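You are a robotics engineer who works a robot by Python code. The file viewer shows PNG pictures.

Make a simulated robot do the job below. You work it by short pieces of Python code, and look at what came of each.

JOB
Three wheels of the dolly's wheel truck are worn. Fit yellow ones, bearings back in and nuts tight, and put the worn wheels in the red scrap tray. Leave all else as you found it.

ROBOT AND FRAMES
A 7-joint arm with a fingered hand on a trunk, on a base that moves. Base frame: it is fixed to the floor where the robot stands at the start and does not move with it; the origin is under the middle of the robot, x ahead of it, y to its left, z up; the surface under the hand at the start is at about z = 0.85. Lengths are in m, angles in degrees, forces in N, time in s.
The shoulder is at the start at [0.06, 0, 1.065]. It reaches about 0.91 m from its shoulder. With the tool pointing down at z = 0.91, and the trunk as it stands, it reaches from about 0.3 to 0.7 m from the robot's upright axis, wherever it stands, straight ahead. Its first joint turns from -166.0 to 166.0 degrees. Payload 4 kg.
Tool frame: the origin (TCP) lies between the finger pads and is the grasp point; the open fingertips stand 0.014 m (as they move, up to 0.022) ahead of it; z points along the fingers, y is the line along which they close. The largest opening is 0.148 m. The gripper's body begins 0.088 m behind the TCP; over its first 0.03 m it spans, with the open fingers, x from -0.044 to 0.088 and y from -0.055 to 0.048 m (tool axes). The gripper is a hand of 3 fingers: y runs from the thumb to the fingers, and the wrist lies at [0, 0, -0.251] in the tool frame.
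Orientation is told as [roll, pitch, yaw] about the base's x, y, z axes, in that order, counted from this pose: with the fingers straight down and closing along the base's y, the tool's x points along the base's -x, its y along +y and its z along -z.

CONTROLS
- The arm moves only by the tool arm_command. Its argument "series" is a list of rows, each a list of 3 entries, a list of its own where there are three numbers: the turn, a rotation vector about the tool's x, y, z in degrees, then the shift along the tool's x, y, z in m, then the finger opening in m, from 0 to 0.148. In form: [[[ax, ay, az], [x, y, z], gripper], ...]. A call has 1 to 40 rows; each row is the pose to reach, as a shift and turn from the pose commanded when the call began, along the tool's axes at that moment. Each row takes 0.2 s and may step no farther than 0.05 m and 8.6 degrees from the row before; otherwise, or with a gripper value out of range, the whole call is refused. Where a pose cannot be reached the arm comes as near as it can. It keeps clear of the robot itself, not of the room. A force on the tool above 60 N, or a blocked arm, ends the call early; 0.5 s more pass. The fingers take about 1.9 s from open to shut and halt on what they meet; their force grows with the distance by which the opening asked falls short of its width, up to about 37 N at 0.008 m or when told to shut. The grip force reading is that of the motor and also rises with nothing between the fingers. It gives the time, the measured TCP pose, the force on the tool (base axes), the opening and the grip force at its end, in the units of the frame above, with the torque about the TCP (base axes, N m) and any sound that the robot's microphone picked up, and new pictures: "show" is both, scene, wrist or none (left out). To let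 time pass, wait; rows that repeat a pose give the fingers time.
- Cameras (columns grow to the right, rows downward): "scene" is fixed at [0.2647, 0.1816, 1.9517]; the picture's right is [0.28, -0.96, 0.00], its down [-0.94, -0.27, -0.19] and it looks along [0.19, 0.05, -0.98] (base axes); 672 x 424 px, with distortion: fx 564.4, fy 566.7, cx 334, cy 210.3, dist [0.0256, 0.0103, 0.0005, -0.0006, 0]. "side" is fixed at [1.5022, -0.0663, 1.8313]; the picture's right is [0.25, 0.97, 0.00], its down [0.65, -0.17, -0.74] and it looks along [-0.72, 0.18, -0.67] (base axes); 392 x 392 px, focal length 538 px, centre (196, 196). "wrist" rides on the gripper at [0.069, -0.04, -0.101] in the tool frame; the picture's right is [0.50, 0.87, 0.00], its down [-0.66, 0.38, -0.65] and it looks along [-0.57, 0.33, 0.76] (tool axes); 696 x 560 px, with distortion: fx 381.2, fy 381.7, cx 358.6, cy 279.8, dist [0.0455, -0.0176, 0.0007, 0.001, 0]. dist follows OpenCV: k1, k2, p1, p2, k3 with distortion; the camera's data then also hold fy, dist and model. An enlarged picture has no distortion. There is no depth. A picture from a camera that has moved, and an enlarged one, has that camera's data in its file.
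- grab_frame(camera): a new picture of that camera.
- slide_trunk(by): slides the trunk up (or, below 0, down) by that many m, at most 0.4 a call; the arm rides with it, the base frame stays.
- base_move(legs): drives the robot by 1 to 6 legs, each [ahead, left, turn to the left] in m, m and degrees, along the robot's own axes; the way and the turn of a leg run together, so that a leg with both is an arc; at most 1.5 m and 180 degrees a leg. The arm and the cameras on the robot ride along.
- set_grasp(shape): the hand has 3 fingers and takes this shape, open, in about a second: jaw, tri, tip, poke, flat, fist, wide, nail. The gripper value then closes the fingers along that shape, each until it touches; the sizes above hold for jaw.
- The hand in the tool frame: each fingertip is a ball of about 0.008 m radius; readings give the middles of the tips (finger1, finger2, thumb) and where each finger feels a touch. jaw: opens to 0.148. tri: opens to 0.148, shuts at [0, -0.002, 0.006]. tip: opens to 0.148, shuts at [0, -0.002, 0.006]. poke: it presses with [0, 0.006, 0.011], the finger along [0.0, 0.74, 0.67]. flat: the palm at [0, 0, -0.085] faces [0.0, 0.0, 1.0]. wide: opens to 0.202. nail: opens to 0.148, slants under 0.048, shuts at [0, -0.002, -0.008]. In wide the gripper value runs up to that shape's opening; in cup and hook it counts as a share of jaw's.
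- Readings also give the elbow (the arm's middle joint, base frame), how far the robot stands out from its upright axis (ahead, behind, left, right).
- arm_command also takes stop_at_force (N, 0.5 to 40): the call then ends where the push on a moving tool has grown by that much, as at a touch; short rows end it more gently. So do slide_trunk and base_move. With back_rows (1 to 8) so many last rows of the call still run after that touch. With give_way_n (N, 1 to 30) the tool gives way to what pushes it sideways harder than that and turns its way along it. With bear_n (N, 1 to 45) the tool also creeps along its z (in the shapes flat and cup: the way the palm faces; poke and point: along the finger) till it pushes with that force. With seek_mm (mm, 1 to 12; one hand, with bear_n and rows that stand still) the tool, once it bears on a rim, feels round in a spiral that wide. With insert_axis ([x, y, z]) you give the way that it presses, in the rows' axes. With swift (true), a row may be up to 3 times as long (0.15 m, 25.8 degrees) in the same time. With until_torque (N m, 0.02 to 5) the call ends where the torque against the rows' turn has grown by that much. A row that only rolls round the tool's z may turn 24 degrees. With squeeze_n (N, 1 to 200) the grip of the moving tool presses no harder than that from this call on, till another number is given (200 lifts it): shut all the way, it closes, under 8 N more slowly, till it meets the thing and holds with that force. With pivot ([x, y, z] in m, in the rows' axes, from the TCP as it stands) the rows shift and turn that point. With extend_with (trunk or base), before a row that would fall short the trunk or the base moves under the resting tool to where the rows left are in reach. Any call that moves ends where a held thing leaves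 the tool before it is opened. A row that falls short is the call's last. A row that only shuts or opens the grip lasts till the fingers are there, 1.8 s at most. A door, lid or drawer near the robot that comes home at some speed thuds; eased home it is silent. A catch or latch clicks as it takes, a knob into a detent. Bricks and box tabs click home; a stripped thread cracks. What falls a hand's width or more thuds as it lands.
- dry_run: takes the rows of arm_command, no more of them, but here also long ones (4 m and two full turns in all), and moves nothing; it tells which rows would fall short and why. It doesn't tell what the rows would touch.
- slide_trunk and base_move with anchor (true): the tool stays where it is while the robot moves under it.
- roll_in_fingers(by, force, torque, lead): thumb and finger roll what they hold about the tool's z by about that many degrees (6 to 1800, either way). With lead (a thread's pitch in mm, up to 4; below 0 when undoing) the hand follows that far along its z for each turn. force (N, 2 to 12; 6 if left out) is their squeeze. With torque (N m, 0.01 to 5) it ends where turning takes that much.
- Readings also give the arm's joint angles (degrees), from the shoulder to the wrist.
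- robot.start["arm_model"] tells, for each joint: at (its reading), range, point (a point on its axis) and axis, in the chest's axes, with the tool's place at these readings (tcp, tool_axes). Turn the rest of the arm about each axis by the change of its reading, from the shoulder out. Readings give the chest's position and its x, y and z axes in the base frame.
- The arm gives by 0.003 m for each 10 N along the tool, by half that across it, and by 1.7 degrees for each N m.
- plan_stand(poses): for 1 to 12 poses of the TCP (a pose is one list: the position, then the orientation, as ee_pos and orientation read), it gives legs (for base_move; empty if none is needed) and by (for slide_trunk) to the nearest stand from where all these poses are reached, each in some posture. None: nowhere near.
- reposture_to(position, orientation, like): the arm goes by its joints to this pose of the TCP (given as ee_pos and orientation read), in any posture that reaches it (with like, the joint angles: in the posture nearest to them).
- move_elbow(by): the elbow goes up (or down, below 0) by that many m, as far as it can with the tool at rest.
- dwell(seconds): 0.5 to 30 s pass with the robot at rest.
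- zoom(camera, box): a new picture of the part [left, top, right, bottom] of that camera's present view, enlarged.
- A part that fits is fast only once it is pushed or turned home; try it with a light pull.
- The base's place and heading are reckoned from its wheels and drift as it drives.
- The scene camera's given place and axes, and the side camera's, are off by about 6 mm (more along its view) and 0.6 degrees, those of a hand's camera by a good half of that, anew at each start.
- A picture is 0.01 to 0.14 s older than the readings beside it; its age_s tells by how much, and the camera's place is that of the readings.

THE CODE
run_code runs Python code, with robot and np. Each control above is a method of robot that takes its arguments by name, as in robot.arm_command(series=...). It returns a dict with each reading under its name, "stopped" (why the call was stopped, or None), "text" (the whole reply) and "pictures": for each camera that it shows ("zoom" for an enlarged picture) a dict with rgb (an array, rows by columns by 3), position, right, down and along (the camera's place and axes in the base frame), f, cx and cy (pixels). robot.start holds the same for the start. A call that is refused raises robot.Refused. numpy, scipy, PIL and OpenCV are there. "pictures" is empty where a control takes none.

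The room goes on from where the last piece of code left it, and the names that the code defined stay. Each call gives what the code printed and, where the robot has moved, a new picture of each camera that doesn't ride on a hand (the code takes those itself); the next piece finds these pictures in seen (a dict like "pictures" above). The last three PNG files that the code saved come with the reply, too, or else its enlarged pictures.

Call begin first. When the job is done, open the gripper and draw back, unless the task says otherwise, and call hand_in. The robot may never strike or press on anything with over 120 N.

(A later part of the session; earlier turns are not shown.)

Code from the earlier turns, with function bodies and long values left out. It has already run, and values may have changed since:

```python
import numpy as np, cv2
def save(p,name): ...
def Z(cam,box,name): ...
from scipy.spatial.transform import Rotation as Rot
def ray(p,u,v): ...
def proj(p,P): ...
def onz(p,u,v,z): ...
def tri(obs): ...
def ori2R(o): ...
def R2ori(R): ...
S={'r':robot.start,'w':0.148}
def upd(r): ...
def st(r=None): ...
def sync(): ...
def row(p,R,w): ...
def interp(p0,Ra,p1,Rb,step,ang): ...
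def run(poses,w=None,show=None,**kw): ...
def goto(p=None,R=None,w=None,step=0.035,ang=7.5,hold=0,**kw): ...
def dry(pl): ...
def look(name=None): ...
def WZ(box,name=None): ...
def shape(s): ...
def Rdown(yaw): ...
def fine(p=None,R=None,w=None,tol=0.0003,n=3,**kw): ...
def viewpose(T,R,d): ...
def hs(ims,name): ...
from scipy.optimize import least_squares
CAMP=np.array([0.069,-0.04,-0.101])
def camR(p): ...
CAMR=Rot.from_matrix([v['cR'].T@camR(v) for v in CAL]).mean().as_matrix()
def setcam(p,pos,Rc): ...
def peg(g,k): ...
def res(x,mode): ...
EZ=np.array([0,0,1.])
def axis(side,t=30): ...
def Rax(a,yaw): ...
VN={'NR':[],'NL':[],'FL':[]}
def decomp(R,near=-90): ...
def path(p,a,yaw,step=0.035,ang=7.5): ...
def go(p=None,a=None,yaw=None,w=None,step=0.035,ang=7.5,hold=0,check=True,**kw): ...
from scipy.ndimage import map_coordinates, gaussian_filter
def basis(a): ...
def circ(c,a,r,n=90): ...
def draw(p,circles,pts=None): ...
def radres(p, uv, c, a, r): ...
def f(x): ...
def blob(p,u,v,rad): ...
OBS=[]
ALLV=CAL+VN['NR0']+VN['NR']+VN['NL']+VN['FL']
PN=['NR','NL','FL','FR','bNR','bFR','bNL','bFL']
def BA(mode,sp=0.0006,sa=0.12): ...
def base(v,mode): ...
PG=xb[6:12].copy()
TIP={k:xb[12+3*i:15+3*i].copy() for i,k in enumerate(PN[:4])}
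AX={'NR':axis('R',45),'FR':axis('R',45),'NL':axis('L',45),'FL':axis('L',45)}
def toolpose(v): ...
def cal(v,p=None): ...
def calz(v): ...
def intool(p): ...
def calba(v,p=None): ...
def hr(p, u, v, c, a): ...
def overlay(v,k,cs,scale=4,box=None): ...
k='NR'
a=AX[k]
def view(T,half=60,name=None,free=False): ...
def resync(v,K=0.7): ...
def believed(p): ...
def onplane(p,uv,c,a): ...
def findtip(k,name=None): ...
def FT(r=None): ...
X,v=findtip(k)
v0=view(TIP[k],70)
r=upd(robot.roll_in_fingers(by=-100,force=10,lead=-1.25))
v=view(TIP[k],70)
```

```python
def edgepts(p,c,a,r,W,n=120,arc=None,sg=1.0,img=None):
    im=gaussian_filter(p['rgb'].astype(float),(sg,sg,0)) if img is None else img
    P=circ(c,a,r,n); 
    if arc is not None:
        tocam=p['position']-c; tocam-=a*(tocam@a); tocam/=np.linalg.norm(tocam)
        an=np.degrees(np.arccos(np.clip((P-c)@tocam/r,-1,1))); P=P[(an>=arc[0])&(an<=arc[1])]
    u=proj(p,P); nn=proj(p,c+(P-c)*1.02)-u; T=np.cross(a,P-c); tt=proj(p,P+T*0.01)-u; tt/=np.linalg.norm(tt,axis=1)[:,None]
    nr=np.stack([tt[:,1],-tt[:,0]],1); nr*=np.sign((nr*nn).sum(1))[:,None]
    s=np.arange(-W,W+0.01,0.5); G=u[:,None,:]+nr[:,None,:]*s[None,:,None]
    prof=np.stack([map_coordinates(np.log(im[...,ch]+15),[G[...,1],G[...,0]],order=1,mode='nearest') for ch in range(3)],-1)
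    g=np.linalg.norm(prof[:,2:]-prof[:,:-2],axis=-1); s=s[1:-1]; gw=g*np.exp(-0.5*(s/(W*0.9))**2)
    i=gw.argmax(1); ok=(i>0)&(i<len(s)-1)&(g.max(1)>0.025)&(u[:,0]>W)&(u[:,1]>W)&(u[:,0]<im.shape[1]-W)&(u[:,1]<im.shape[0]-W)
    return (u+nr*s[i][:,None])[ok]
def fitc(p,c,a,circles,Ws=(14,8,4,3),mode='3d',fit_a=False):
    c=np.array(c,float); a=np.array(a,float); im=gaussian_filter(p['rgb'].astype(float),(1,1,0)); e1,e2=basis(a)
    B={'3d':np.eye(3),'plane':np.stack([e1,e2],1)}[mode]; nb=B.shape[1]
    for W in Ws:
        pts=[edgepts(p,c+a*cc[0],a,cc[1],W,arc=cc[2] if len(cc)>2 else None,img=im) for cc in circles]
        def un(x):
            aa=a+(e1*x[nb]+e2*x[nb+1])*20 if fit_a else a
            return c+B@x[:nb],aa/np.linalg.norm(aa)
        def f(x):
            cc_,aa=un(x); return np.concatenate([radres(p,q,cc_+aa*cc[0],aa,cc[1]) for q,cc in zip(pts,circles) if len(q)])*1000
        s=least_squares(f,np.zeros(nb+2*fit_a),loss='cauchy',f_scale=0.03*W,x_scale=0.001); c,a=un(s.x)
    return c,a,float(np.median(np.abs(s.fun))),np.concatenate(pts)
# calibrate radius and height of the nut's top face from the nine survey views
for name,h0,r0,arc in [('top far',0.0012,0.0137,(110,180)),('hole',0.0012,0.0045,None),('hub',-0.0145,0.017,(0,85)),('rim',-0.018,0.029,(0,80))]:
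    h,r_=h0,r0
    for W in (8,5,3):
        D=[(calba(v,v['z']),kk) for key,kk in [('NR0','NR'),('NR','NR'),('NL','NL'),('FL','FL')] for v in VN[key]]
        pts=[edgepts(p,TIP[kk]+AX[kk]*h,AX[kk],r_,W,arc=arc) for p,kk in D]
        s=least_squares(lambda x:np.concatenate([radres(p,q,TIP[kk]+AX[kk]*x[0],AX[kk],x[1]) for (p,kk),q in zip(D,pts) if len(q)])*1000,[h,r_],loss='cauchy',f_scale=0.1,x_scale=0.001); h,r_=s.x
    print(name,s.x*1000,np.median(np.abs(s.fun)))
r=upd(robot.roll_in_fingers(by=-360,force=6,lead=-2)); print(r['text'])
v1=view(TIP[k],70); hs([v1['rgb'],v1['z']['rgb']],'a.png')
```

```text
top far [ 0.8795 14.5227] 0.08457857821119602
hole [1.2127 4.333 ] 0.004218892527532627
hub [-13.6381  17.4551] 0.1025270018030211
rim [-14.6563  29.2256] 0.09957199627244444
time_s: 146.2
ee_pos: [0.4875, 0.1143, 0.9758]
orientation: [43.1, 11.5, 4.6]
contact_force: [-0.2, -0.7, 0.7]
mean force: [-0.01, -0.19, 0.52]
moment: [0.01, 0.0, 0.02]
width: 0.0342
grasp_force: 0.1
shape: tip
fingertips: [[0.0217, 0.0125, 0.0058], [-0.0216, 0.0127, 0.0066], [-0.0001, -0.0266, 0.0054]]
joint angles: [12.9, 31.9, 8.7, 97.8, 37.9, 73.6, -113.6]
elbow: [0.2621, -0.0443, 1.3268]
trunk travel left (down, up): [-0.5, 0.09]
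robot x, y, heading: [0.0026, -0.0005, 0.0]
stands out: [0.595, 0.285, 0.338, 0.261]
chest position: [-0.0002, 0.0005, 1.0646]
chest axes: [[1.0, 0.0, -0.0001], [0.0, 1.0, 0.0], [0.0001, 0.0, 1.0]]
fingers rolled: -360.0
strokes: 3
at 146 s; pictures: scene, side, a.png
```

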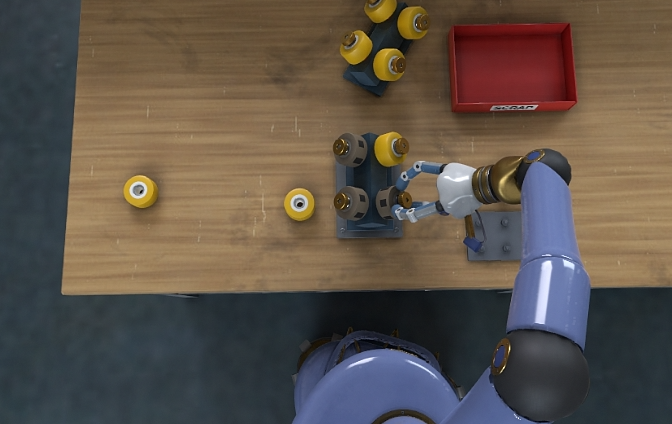

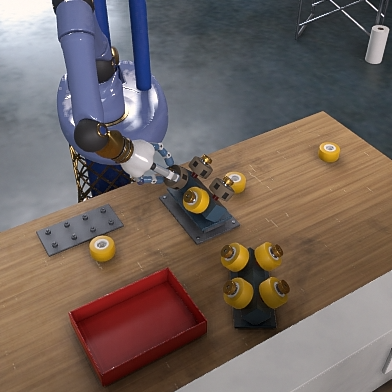

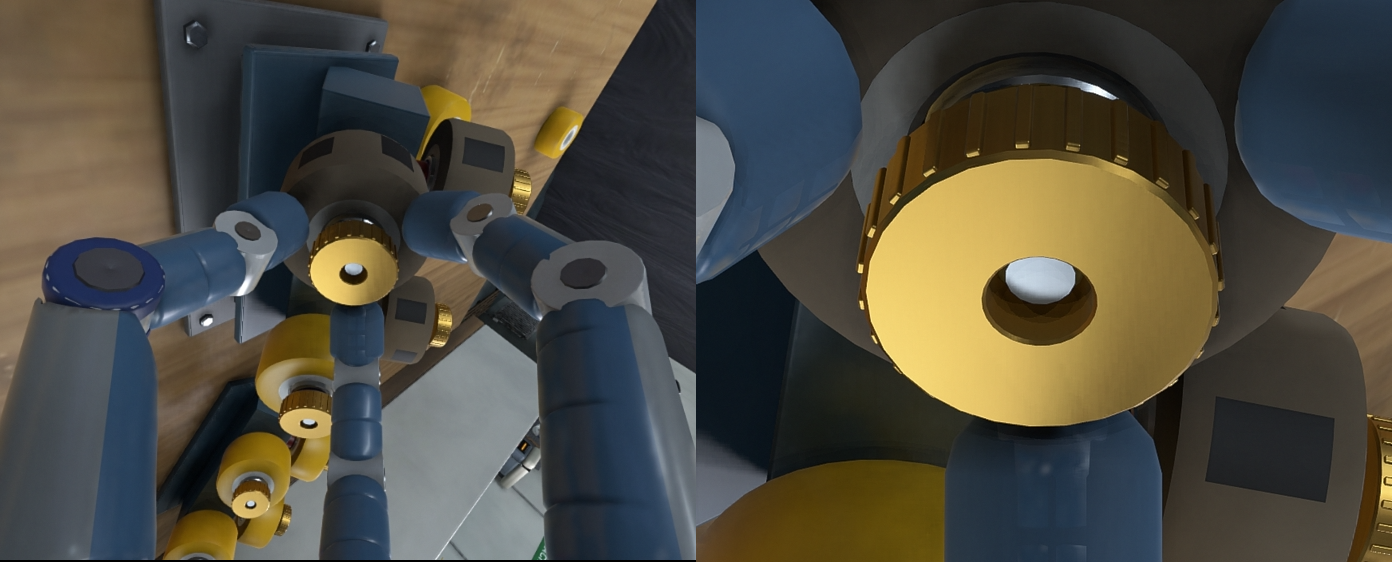

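```python
NUTC=[(-0.0003,0.01452,(125,180)),(0,0.00465)]
def nutfit(v,z0=0.001,show=None):
    p=intool(v['z']); best=None
    # start from the gold disc's hole: search some offsets
    for dx,dy in [(0,0),(0.0015,0),(-0.0015,0),(0,0.0015),(0,-0.0015)]:
        c,a_,e,pts=fitc(p,[dx,dy,z0],[0,0,-1.],NUTC,Ws=(20,12,8,4),mode='plane')
        c,a_,e,pts=fitc(p,c,[0,0,-1.],NUTC+[(-0.0003,0.01452,(0,70))],Ws=(5,4,3))
        if best is None or e<best[2]: best=(c,a_,e,pts)
    return best
ims=[]
for vv in [v0,v,v1]:
    c,a_,e,pts=nutfit(vv); p=intool(vv['z'])
    # hub ring: coaxial, find its height
    hb=0.015+c[2]
    for W in (20,10,5):
        q=edgepts(p,np.array([c[0],c[1],hb]),np.array([0,0,-1.]),0.01746,W,arc=(0,50))
        hb=least_squares(lambda x:radres(p,q,np.array([c[0],c[1],x[0]]),np.array([0,0,-1.]),0.01746)*1000,[hb],loss='cauchy',f_scale=0.1,x_scale=0.001).x[0]
    print(c*1000,e,'nut top above hub',(hb-c[2])*1000)
    ims.append(draw(p,[(c,a_,0.0145),(c,a_,0.0045),(np.array([c[0],c[1],hb]),a_,0.01746)],pts))
hs(ims,'a.png'); robot.dwell(seconds=0.5);
```

```text
[1.3381 1.1558 1.0067] 0.060277553105689795 nut top above hub 14.412103835705247
[ 0.0459 -1.0423  0.3594] 0.04615884092983805 nut top above hub 16.580659930798966
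[-0.8806 -0.8019  0.0445] 0.0361549858462068 nut top above hub 17.74129789250045
at 147 s; pictures: scene, side
```

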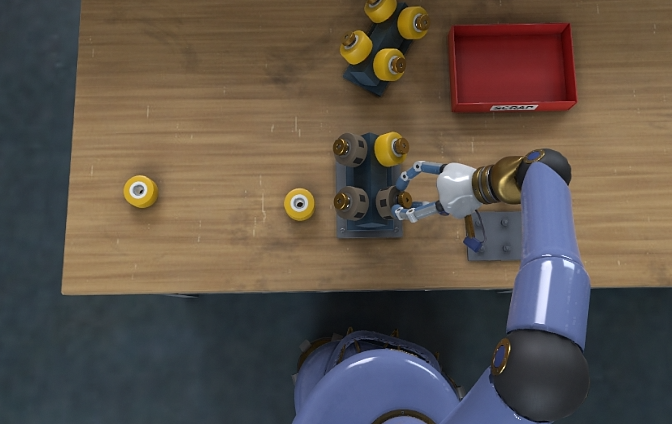

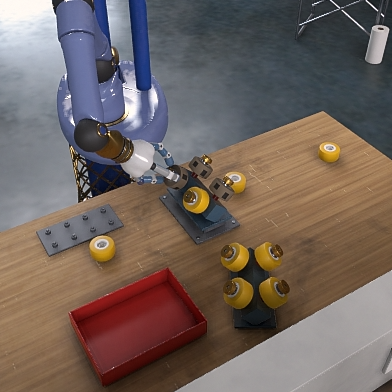

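```python
r=upd(robot.roll_in_fingers(by=-1080,force=6,lead=-1.25)); print(r['text'])
v2=view(TIP[k],80); hs([v2['rgb'],v2['z']['rgb']],'a.png'); print(nutfit(v2)[:3], (S['p']-TIP[k])@a)
```

```text
time_s: 219.1
ee_pos: [0.4913, 0.1096, 0.9793]
orientation: [-14.0, -42.8, 126.2]
contact_force: [0.5, 0.5, -0.1]
moment: [-0.03, -0.01, 0.01]
width: 0.0239
grasp_force: 4.8
shape: tip
fingertips: [[0.0171, 0.0098, 0.0058], [-0.0184, 0.0112, 0.0064], [-0.0008, -0.02, 0.0057]]
touch: [[0.0127, 0.0072, 0.0059], [-0.0133, 0.0077, 0.0057], [-0.0003, -0.0143, 0.0065]]
joint angles: [54.9, 83.6, 98.8, 97.1, -42.6, 77.2, -169.2]
elbow: [0.2826, -0.2522, 1.1131]
trunk travel left (down, up): [-0.499, 0.091]
robot x, y, heading: [0.0026, -0.0005, 0.0]
stands out: [0.604, 0.285, 0.338, 0.321]
chest position: [-0.0002, 0.0003, 1.0668]
chest axes: [[1.0, 0.0, -0.0001], [0.0, 1.0, 0.0], [0.0001, 0.0, 1.0]]
fingers rolled: -1020.0
strokes: 7
stopped: it has come off its thread and is still held
(array([-0.0007,  0.0005, -0.0001]), array([ 0.,  0., -1.]), 0.07348856370114135) 0.010585689123179906
at 219 s; pictures: scene, side, a.png
```

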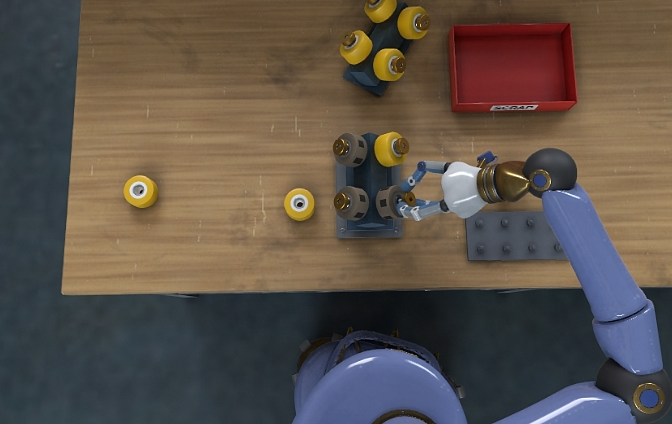

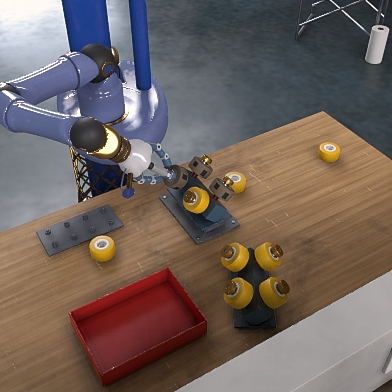

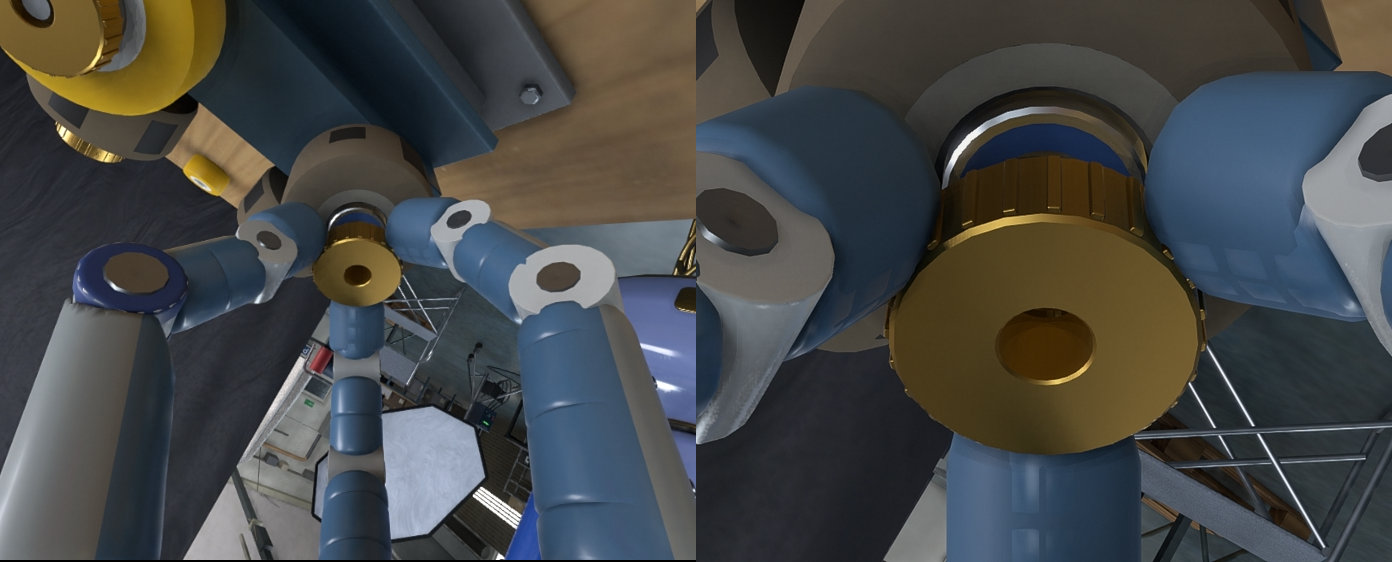

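```python
sync(); S['yaw']=decomp(S['cR'],90)[1]; print(S['yaw']); resync(v2,0.5)
r=go(S['cp']+a*0.02,w=0.0,step=0.005,squeeze_n=8); st()
r=go(TIP[k]+a*0.05,a,0); st(); print(r['joint angles'],r['elbow'])
r=upd(robot.move_elbow(by=0.2)); st(); print(r['joint angles'],r['elbow'])
r=go(TIP[k]+a*0.05,a,-100,hold=2); st(); print(r['joint angles'],r['elbow'])
v=view(TIP[k]-a*0.01,65); print(resync(v)); hs([v['rgb'],v['z']['rgb']],'a.png')
```

```text
120.69024802219616
t 220.3 pos [0.4962, 0.0962, 0.995] ori [-14.0, -42.8, 126.2] F [0.1, 0.5, -0.3] M [0.01, 0.01, 0.03] w 0.0238 g 5.3 stop None
t 224.1 pos [0.4984, 0.0829, 1.0091] ori [43.8, 11.7, 4.9] F [-1.0, 0.2, -0.8] M [0.01, -0.01, 0.01] w 0.0239 g 5.6 stop None
[55.5, 59.4, 78.8, 91.7, -13.2, 73.1, -71.5] [0.2578, -0.2237, 1.2265]
t 225.7 pos [0.4981, 0.0833, 1.0103] ori [44.0, 11.5, 4.9] F [0.3, -0.4, -0.3] M [0.01, 0.04, 0.03] w 0.0239 g 5.4 stop None
[18.5, 31.6, 11.7, 91.8, 34.8, 80.5, -110.9] [0.2595, -0.0592, 1.3316]
t 229.0 pos [0.4983, 0.0834, 1.0096] ori [-24.3, 39.2, -108.7] F [0.0, 0.4, -0.5] M [0.0, -0.04, 0.0] w 0.0239 g 5.4 stop None
[7.2, 31.3, -3.9, 91.6, 41.0, 84.5, -15.5] [0.2643, -0.0282, 1.3333]
(array([ 0.0004, -0.0001,  0.0011]), array([0.0593, 0.0752, 0.0352]))
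at 229 s; pictures: scene, side, a.png
```

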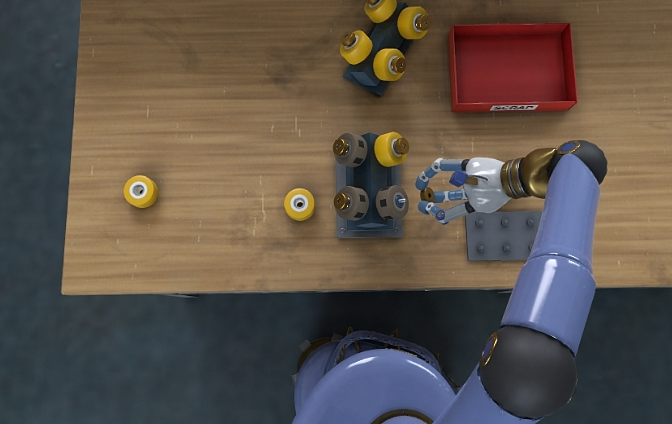

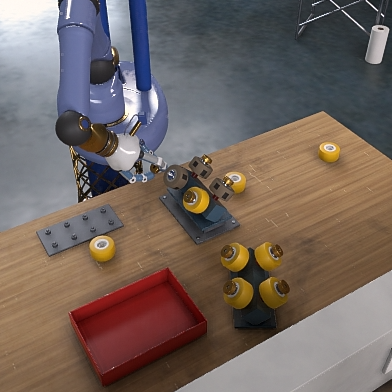

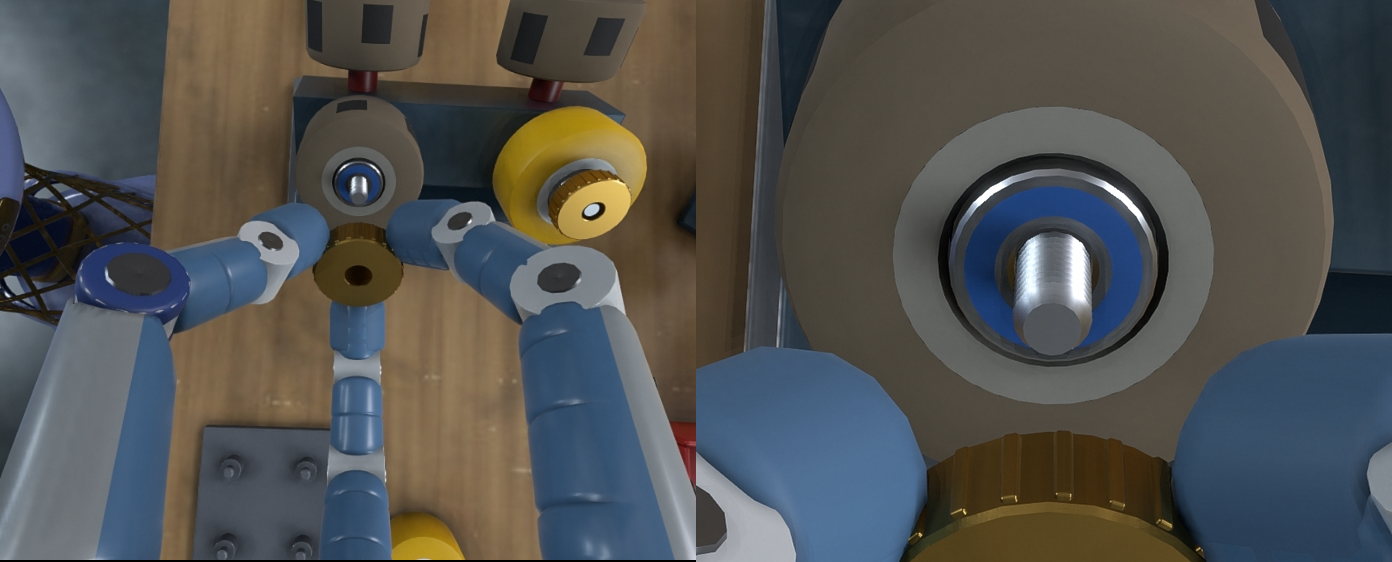

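```python
vb=v
PEG={n+str(i):peg(PG,n+str(i)) for n in 'NF' for i in range(4)}
go([0.50,0.04,1.02],axis('R',25),-100)
go(PEG['N0']+EZ*0.09,EZ,-100)
go(PEG['N0']+EZ*0.042,EZ,-100,hold=2); st()
v=view(PEG['N0'],45); print(resync(v)); vn=view(S['cp'],60)
z=believed(v['z'])
hs([v['rgb'],draw(z,[(PEG['N0'],EZ,0.003),(PEG['N0']-EZ*0.006,EZ,0.007)]),vn['z']['rgb']],'a.png'); print(nutfit(vn)[:3])
```

```text
t 232.6 pos [0.4612, -0.0527, 0.911] ori [0.2, 0.0, -100.0] F [-0.6, 0.1, 0.1] M [0.01, 0.0, 0.0] w 0.0242 g 5.5 stop None
(array([0.0003, 0.0007, 0.0001]), array([ 0.0711, -0.2544, -0.0501]))
(array([-0.0011,  0.0014,  0.0007]), array([ 0.,  0., -1.]), 0.06673400433228338)
at 233 s; pictures: scene, side
```

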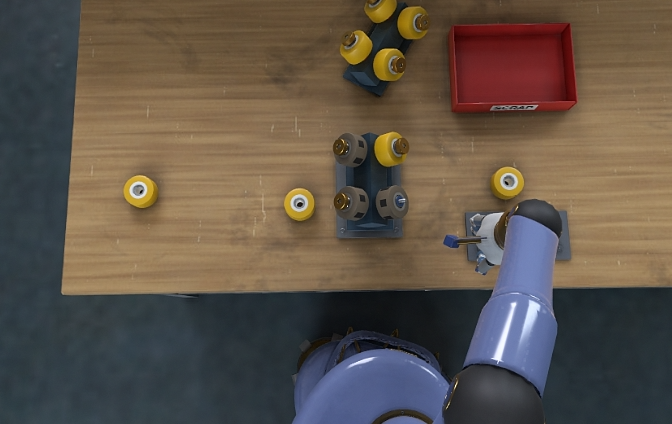

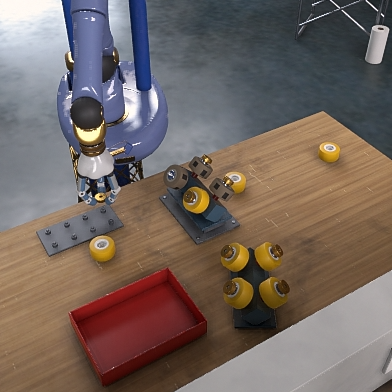

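View /workdir/runs/start0/a.png

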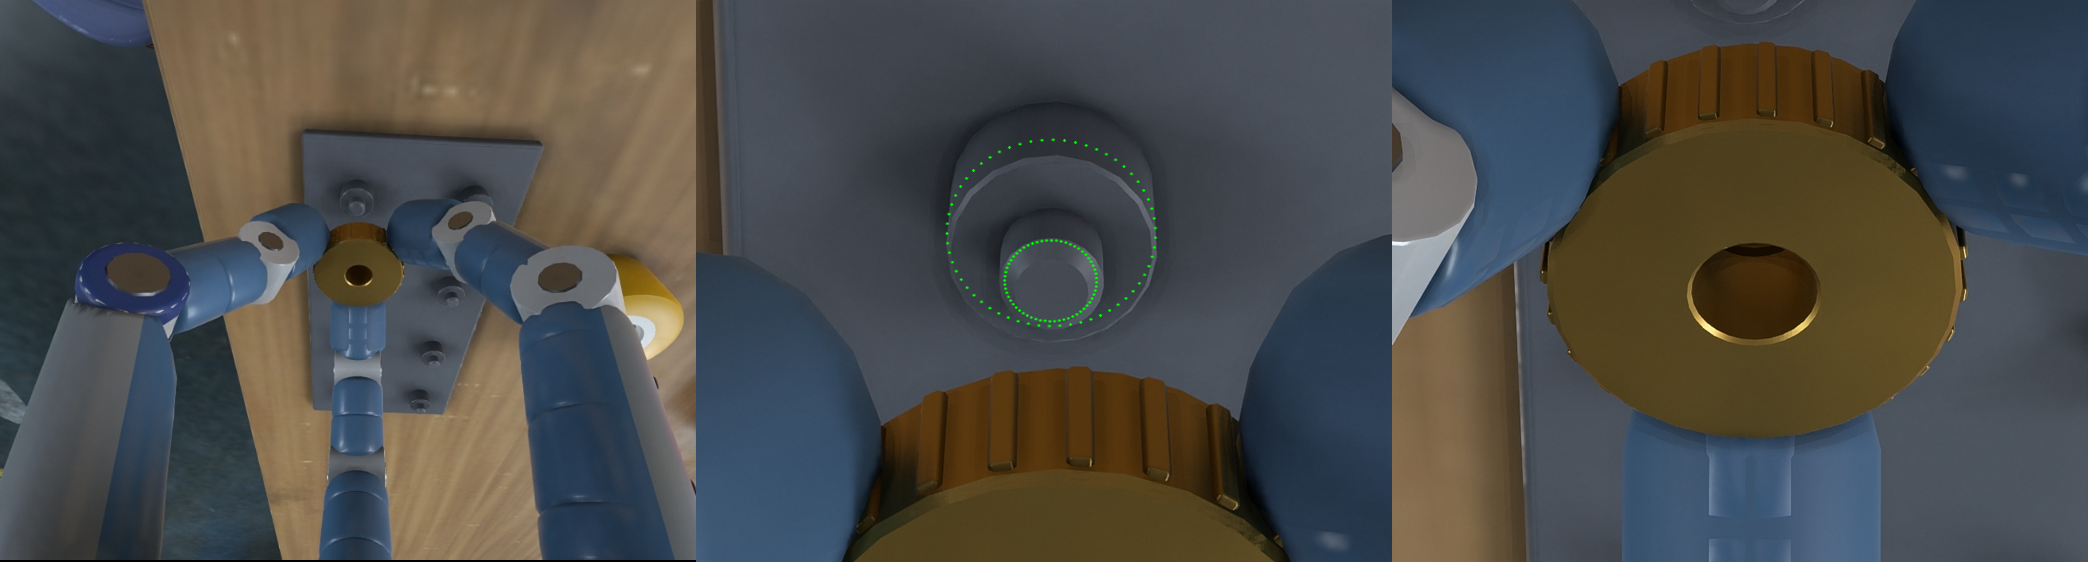

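```python
PEGC=[(0,0.0024),(-0.0055,0.007)]
Xp=onplane(z,(357,290),PEG['N0'],EZ); print(Xp-PEG['N0'])
off=np.array([-0.0006,0.001,0])
tgt=Xp-S['cR']@off
go(tgt+EZ*0.018,hold=1,step=0.012)
r=go(tgt+EZ*0.001,step=0.002,stop_at_force=3); st(); print(S['p']-tgt, FT())
v=view(S['p'],70); hs([v['rgb'],v['z']['rgb']],'a.png'); print(nutfit(v)[:3])
```

```text
[ 0.0004 -0.0006  0.    ]
STOPPED: stopped in row 7: the force on the tool changed by as much as was asked; the commanded pose now lies on the row's line, as far along as the tool got
t 235.4 pos [0.4597, -0.0535, 0.879] ori [0.2, 0.0, -100.0] F [-0.9, 0.3, -1.1] M [-0.01, 0.0, 0.01] w 0.0244 g 7.2 stop stopped in row 7: the force on the tool changed by as much as was asked; the commanded pose now lies on the row's line, as far along as the tool got
[-0.0011 -0.0007  0.0111] (array([ 0.1, -0.9,  1.1]), array([-0.  , -0.01, -0.01]))
(array([-0.0012,  0.0013,  0.0006]), array([ 0.,  0., -1.]), 0.0627160144098188)
at 235 s; pictures: scene, side, a.png
```

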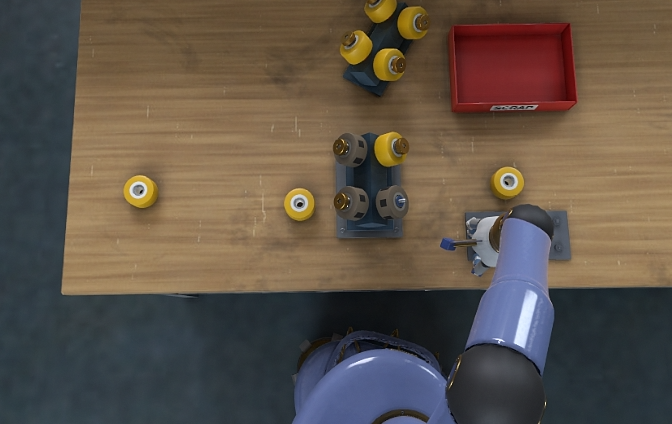

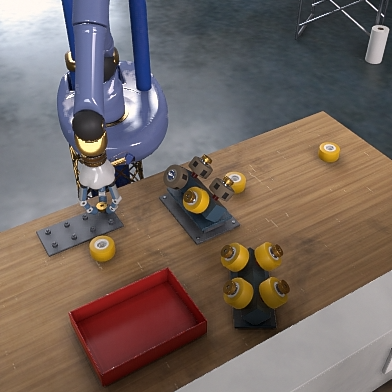

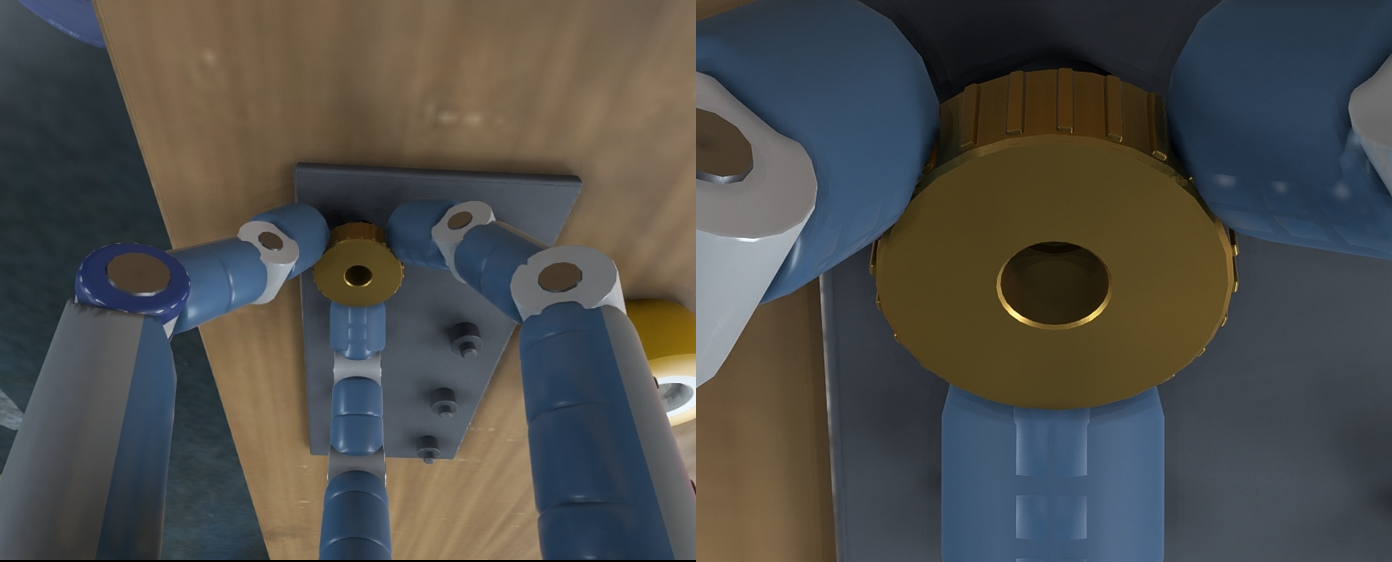

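```python
r=go(hold=7,bear_n=3); print(r['text']); print(S['p']-tgt, FT())
```

```text
time_s: 237.2
ee_pos: [0.4597, -0.0535, 0.8785]
orientation: [0.3, 0.0, -100.0]
contact_force: [0.7, 0.6, 2.3]
mean force: [-0.08, -0.13, 2.52]
moment: [0.0, 0.0, -0.04]
width: 0.0242
grasp_force: 8.6
shape: tip
fingertips: [[0.0171, 0.0098, 0.0058], [-0.0177, 0.0106, 0.0054], [0.0, -0.0195, 0.0061]]
touch: [[0.0115, 0.0082, 0.0063], [-0.0133, 0.0094, 0.0045], [0.0001, -0.0126, 0.0063]]
joint angles: [-5.3, 24.7, -15.4, 116.9, 10.3, 39.3, -6.7]
elbow: [0.2316, 0.0062, 1.355]
joints allow a turn about the tool's z of: [220.0, -230.0]
trunk travel left (down, up): [-0.499, 0.091]
robot x, y, heading: [0.0026, -0.0005, 0.0]
stands out: [0.512, 0.285, 0.338, 0.261]
chest position: [-0.001, -0.0001, 1.064]
chest axes: [[1.0, 0.0, 0.0001], [0.0, 1.0, -0.0001], [-0.0001, 0.0001, 1.0]]
[-0.0011 -0.0007  0.0106] (array([-0.1, -0. , -2.5]), array([-0.  , -0.  ,  0.04]))
at 237 s; pictures: scene, side
```

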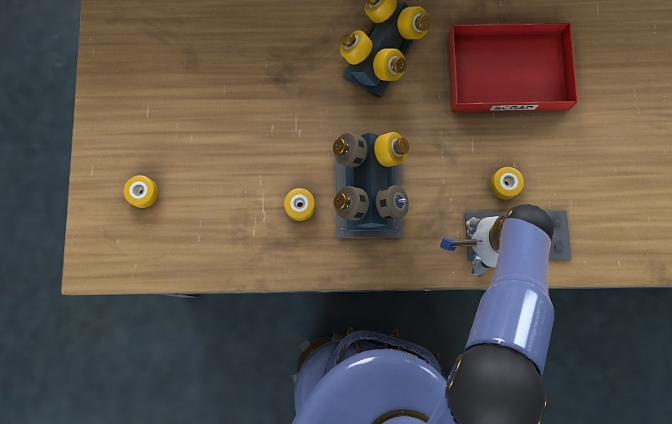

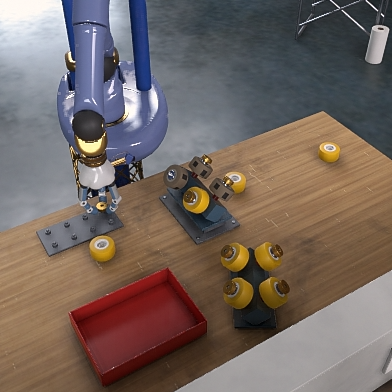

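```python
v=look(); z1=WZ([400,300,560,480]); z2=WZ([300,180,420,280])
q=cal(v,z1); q2=cal(v,z2)
hs([draw(q,[(PEG[n],EZ,0.0024) for n in PEG]+[(PEG[n]-EZ*0.0055,EZ,0.007) for n in PEG]),draw(q2,[(PEG['N0'],EZ,0.0024),(PEG['N0']-EZ*0.0055,EZ,0.007),(PEG['N0']-EZ*0.0135,EZ,0.007)])],'a.png')
tp,tR=toolpose(v); print(tR.T@(PEG['N0']-tp), tR.T@(Xp-tp))
u=proj(seen['side'],PEG['N0'])[0]; Z('side',[int(u[0]-33),int(u[1]-38),int(u[0]+33),int(u[1]+28)],'b.png');
```

```text
[0.0004 0.0012 0.0097] [-0.0001  0.0017  0.0097]
at 237 s; pictures: a.png, b.png
```

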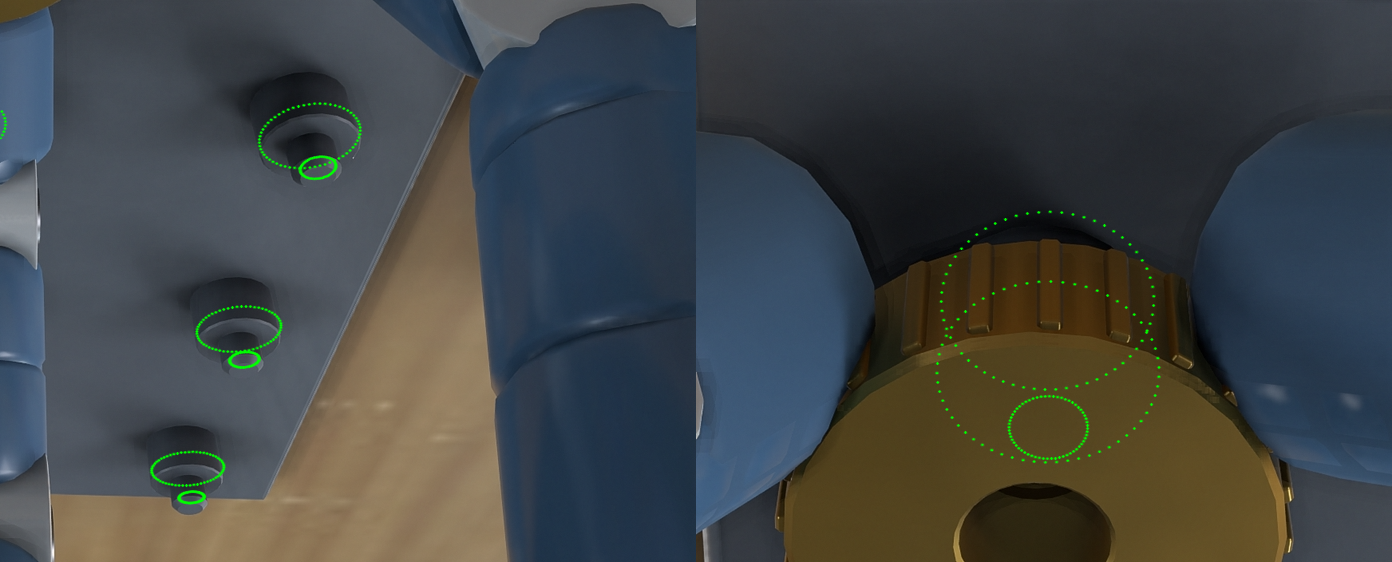

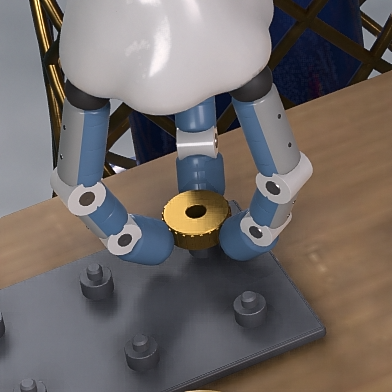

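```python
def bright(im,g=0.55): return (255*(im/255.)**g).astype(np.uint8)
z3=WZ([320,245,395,305])
hs([bright(z3['rgb']),bright(vn['z']['rgb'])],'a.png')
p0=S['cp'].copy()+EZ*0.0007
for d in [(0.0025,0),(-0.0025,0),(0,0.0025),(0,-0.0025),(0,0)]:
    go(p0+np.array([*d,0]),hold=3); print(d,S['r'].get('mean force'),S['p']-p0)
```

```text
(0.0025, 0) [-1.2, 0.08, -0.46] [ 0.0025 -0.0011 -0.0007]
(-0.0025, 0) [2.37, 1.1, -0.22] [-0.0023 -0.0003 -0.0008]
(0, 0.0025) [-0.12, -1.18, 0.62] [ 0.0003  0.0025 -0.0008]
(0, -0.0025) [0.3, 2.63, 0.71] [-0.0004 -0.0011 -0.0007]
(0, 0) [0.27, -0.2, 0.71] [-0.0014 -0.0004 -0.0007]
at 242 s; pictures: scene, side, a.png
```

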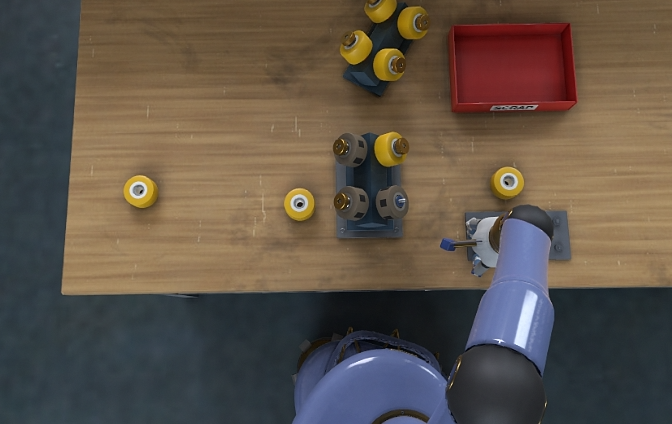

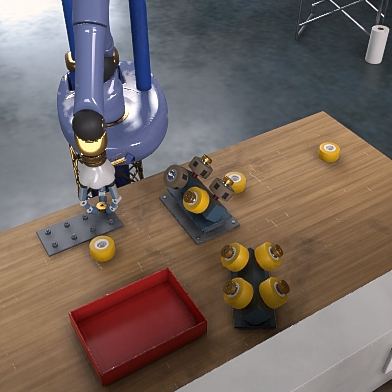

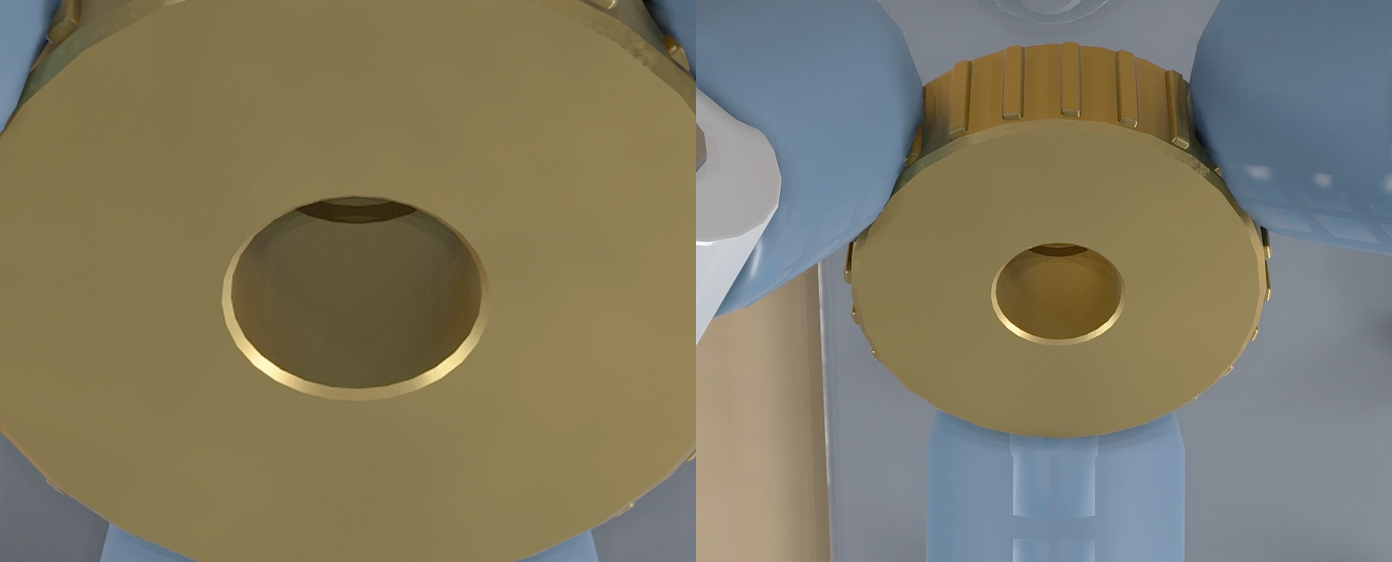

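```python
go(p0-EZ*0.0003,hold=1)
go(w=0.045,hold=1); st(); PUT={'nut':S['cp'].copy()}
go(S['cp']+EZ*0.03,step=0.01,hold=2)
v=view(PEG['N0'],70); print(resync(v)); hs([v['rgb'],v['z']['rgb']],'a.png')
go(w=0.148)
CAL2=[]
for T,yaw,d,aa in [(PEG['F1'],-100,0.16,EZ),(PEG['N2'],-10,0.16,EZ),(PEG['N2'],60,0.17,EZ)]:
    R=Rax(aa,yaw); p=viewpose(T,R,d); p[2]=max(p[2],0.93); print(p)
    go(p,aa,yaw,hold=2); v=look(); v['cp']=S['cp'].copy(); v['cR']=S['cR'].copy(); v['z']=WZ([124,100,572,460]); CAL2.append(v)
hs([CAL2[0]['z']['rgb'],CAL2[1]['z']['rgb']],'b.png'); save(CAL2[2]['z'],'c.png')
```

```text
t 244.1 pos [0.4583, -0.0538, 0.8783] ori [0.2, 0.0, -100.0] F [-0.2, 0.6, 0.4] M [-0.05, -0.02, 0.01] w 0.0451 g 0.1 stop None
(array([-0.0002, -0.0003, -0.0005]), array([ 0.1035,  0.0348, -0.0206]))
[ 0.5153 -0.063   0.93  ]
[ 0.4665 -0.1571  0.93  ]
[ 0.4897 -0.1803  0.93  ]
at 254 s; pictures: scene, side, a.png, b.png, c.png
```

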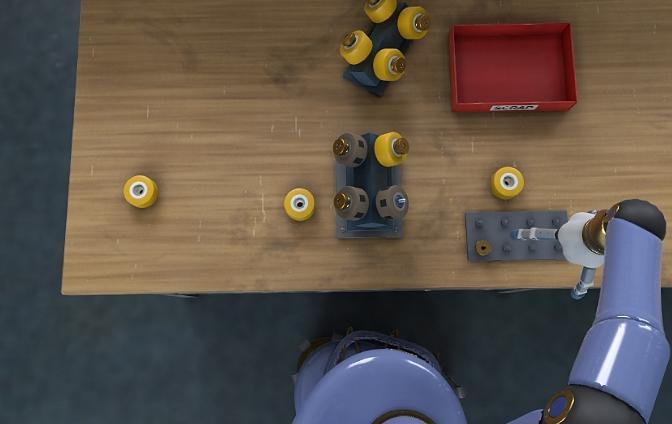

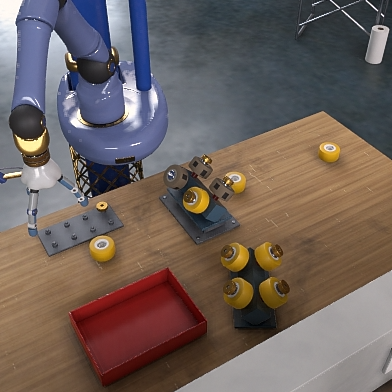

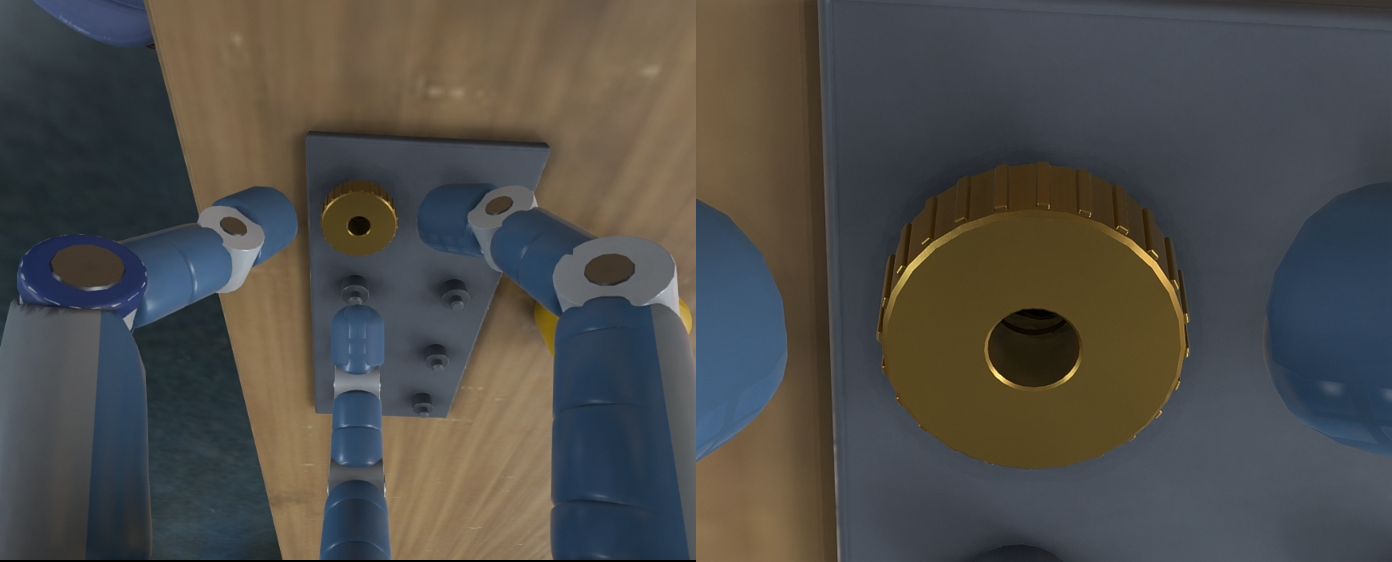

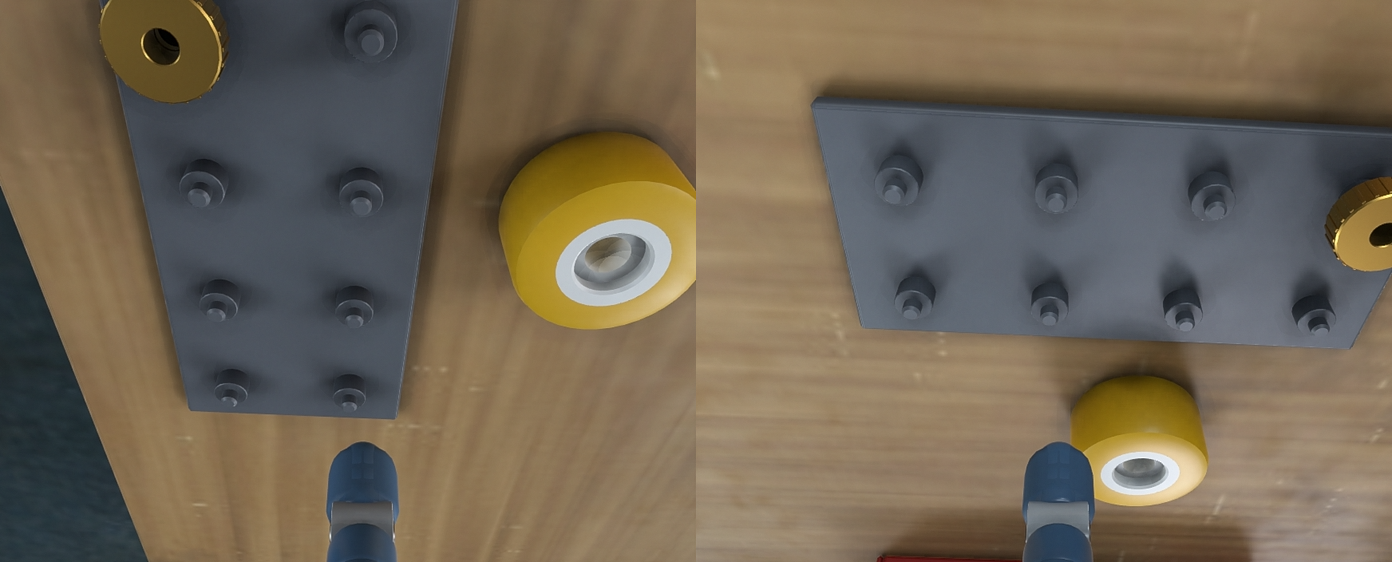

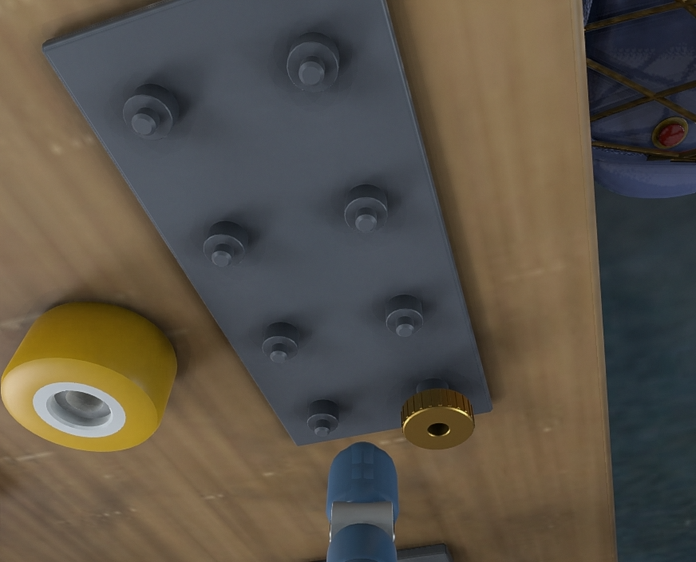

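```python
OB2=[dict(F0=(372,42),N1=(199,198),F1=(361,206),N2=(215,314),F2=(354,320),N3=(228,401),F3=(349,405)),
dict(N3=(196,196),N2=(360,204),N1=(520,211),F3=(215,312),F2=(353,318),F1=(489,324),F0=(623,330)),
dict(N3=(311,73),F3=(143,124),N2=(366,222),F2=(221,258),N1=(405,329),F1=(278,355),F0=(321,430))]
for v,ob in zip(CAL2,OB2):
    for kk,uv in ob.items(): OBS.append((v,v['z'],'p'+kk,uv,0.8))
vlow=dict(z1); vlow['z']=z1
for kk,uv in dict(F1=(319,178),F2=(243,369),F3=(189,508)).items(): OBS.append((vlow,z1,'p'+kk,uv,1.5))
ALLV=ALLV+CAL2+[vlow]
xb=BA('avg',0.0004,0.07)
```

```text
avg cost 50.35329512525454 mount [0.0003 0.0014 0.006 ] [ 0.049  -0.2521  0.0298] pegs [ 0.5067 -0.1179  0.8684  0.2909  0.05    0.05  ] D rms [0.0002 0.0002 0.0003] [0.0225 0.0206 0.0239]
[[0.4879 0.1175 0.9731]
 [0.4539 0.2307 0.973 ]
 [0.5498 0.2595 0.9729]
 [0.5838 0.146  0.9733]
 [0.4514 0.1123 0.8582]
 [0.6175 0.1629 0.86  ]
 [0.421  0.2154 0.8608]
 [0.5856 0.2648 0.8609]]
at 254 s; pictures: none, as the robot has not moved
```

```python
MP=CAMP+xb[:3]; MR=CAMR@Rot.from_rotvec(xb[3:6]).as_matrix(); PG=xb[6:12].copy(); PEG={n+str(i):peg(PG,n+str(i)) for n in 'NF' for i in range(4)}
print(xb[12+3*len(PN):].reshape(-1,6)[-4:]*1000)
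print('nut top',tri([(calba(CAL2[0],CAL2[0]['z']),161,46),(calba(CAL2[2],CAL2[2]['z']),438,429)]))
go([0.49,-0.12,1.0],EZ,20)
go([0.50,0.0,1.03],axis('R',25),-50)
k='NR'; a=AX[k]
go(TIP[k]+a*0.06,a,-100)
shape('nail')
VB=[]
for aa,yaw,d in [(axis('R',20),-100,0.035),(a,-100,0.03)]:
    go(TIP[k]+aa*d,aa,yaw,w=0.07,hold=2); v=view(TIP[k]-a*0.01,55); print(resync(v)); VB.append(v)
hs([VB[0]['z']['rgb'],VB[1]['z']['rgb']],'a.png'); hs([VB[0]['rgb'],VB[1]['rgb']],'b.png')
```

```text
[[ 0.1848 -0.0817 -0.1819  0.1002 -0.3313  0.7187]
 [ 0.0254  0.1972  0.1281  0.4976 -0.394  -0.1208]
 [ 0.3579  0.4146 -0.0766 -0.1414 -0.1348  0.3952]
 [-0.0574  0.3399 -0.87    1.0237  0.737   0.6097]]
nut top (array([ 0.4605, -0.0537,  0.8786]), [0.0001, 0.0001])
(array([ 0.0011,  0.0003, -0.0012]), array([-0.1044,  0.0863,  0.1165]))
(array([ 0.0003, -0.0006, -0.0008]), array([ 0.2904,  0.0944, -0.0202]))
at 265 s; pictures: scene, side, a.png, b.png
```

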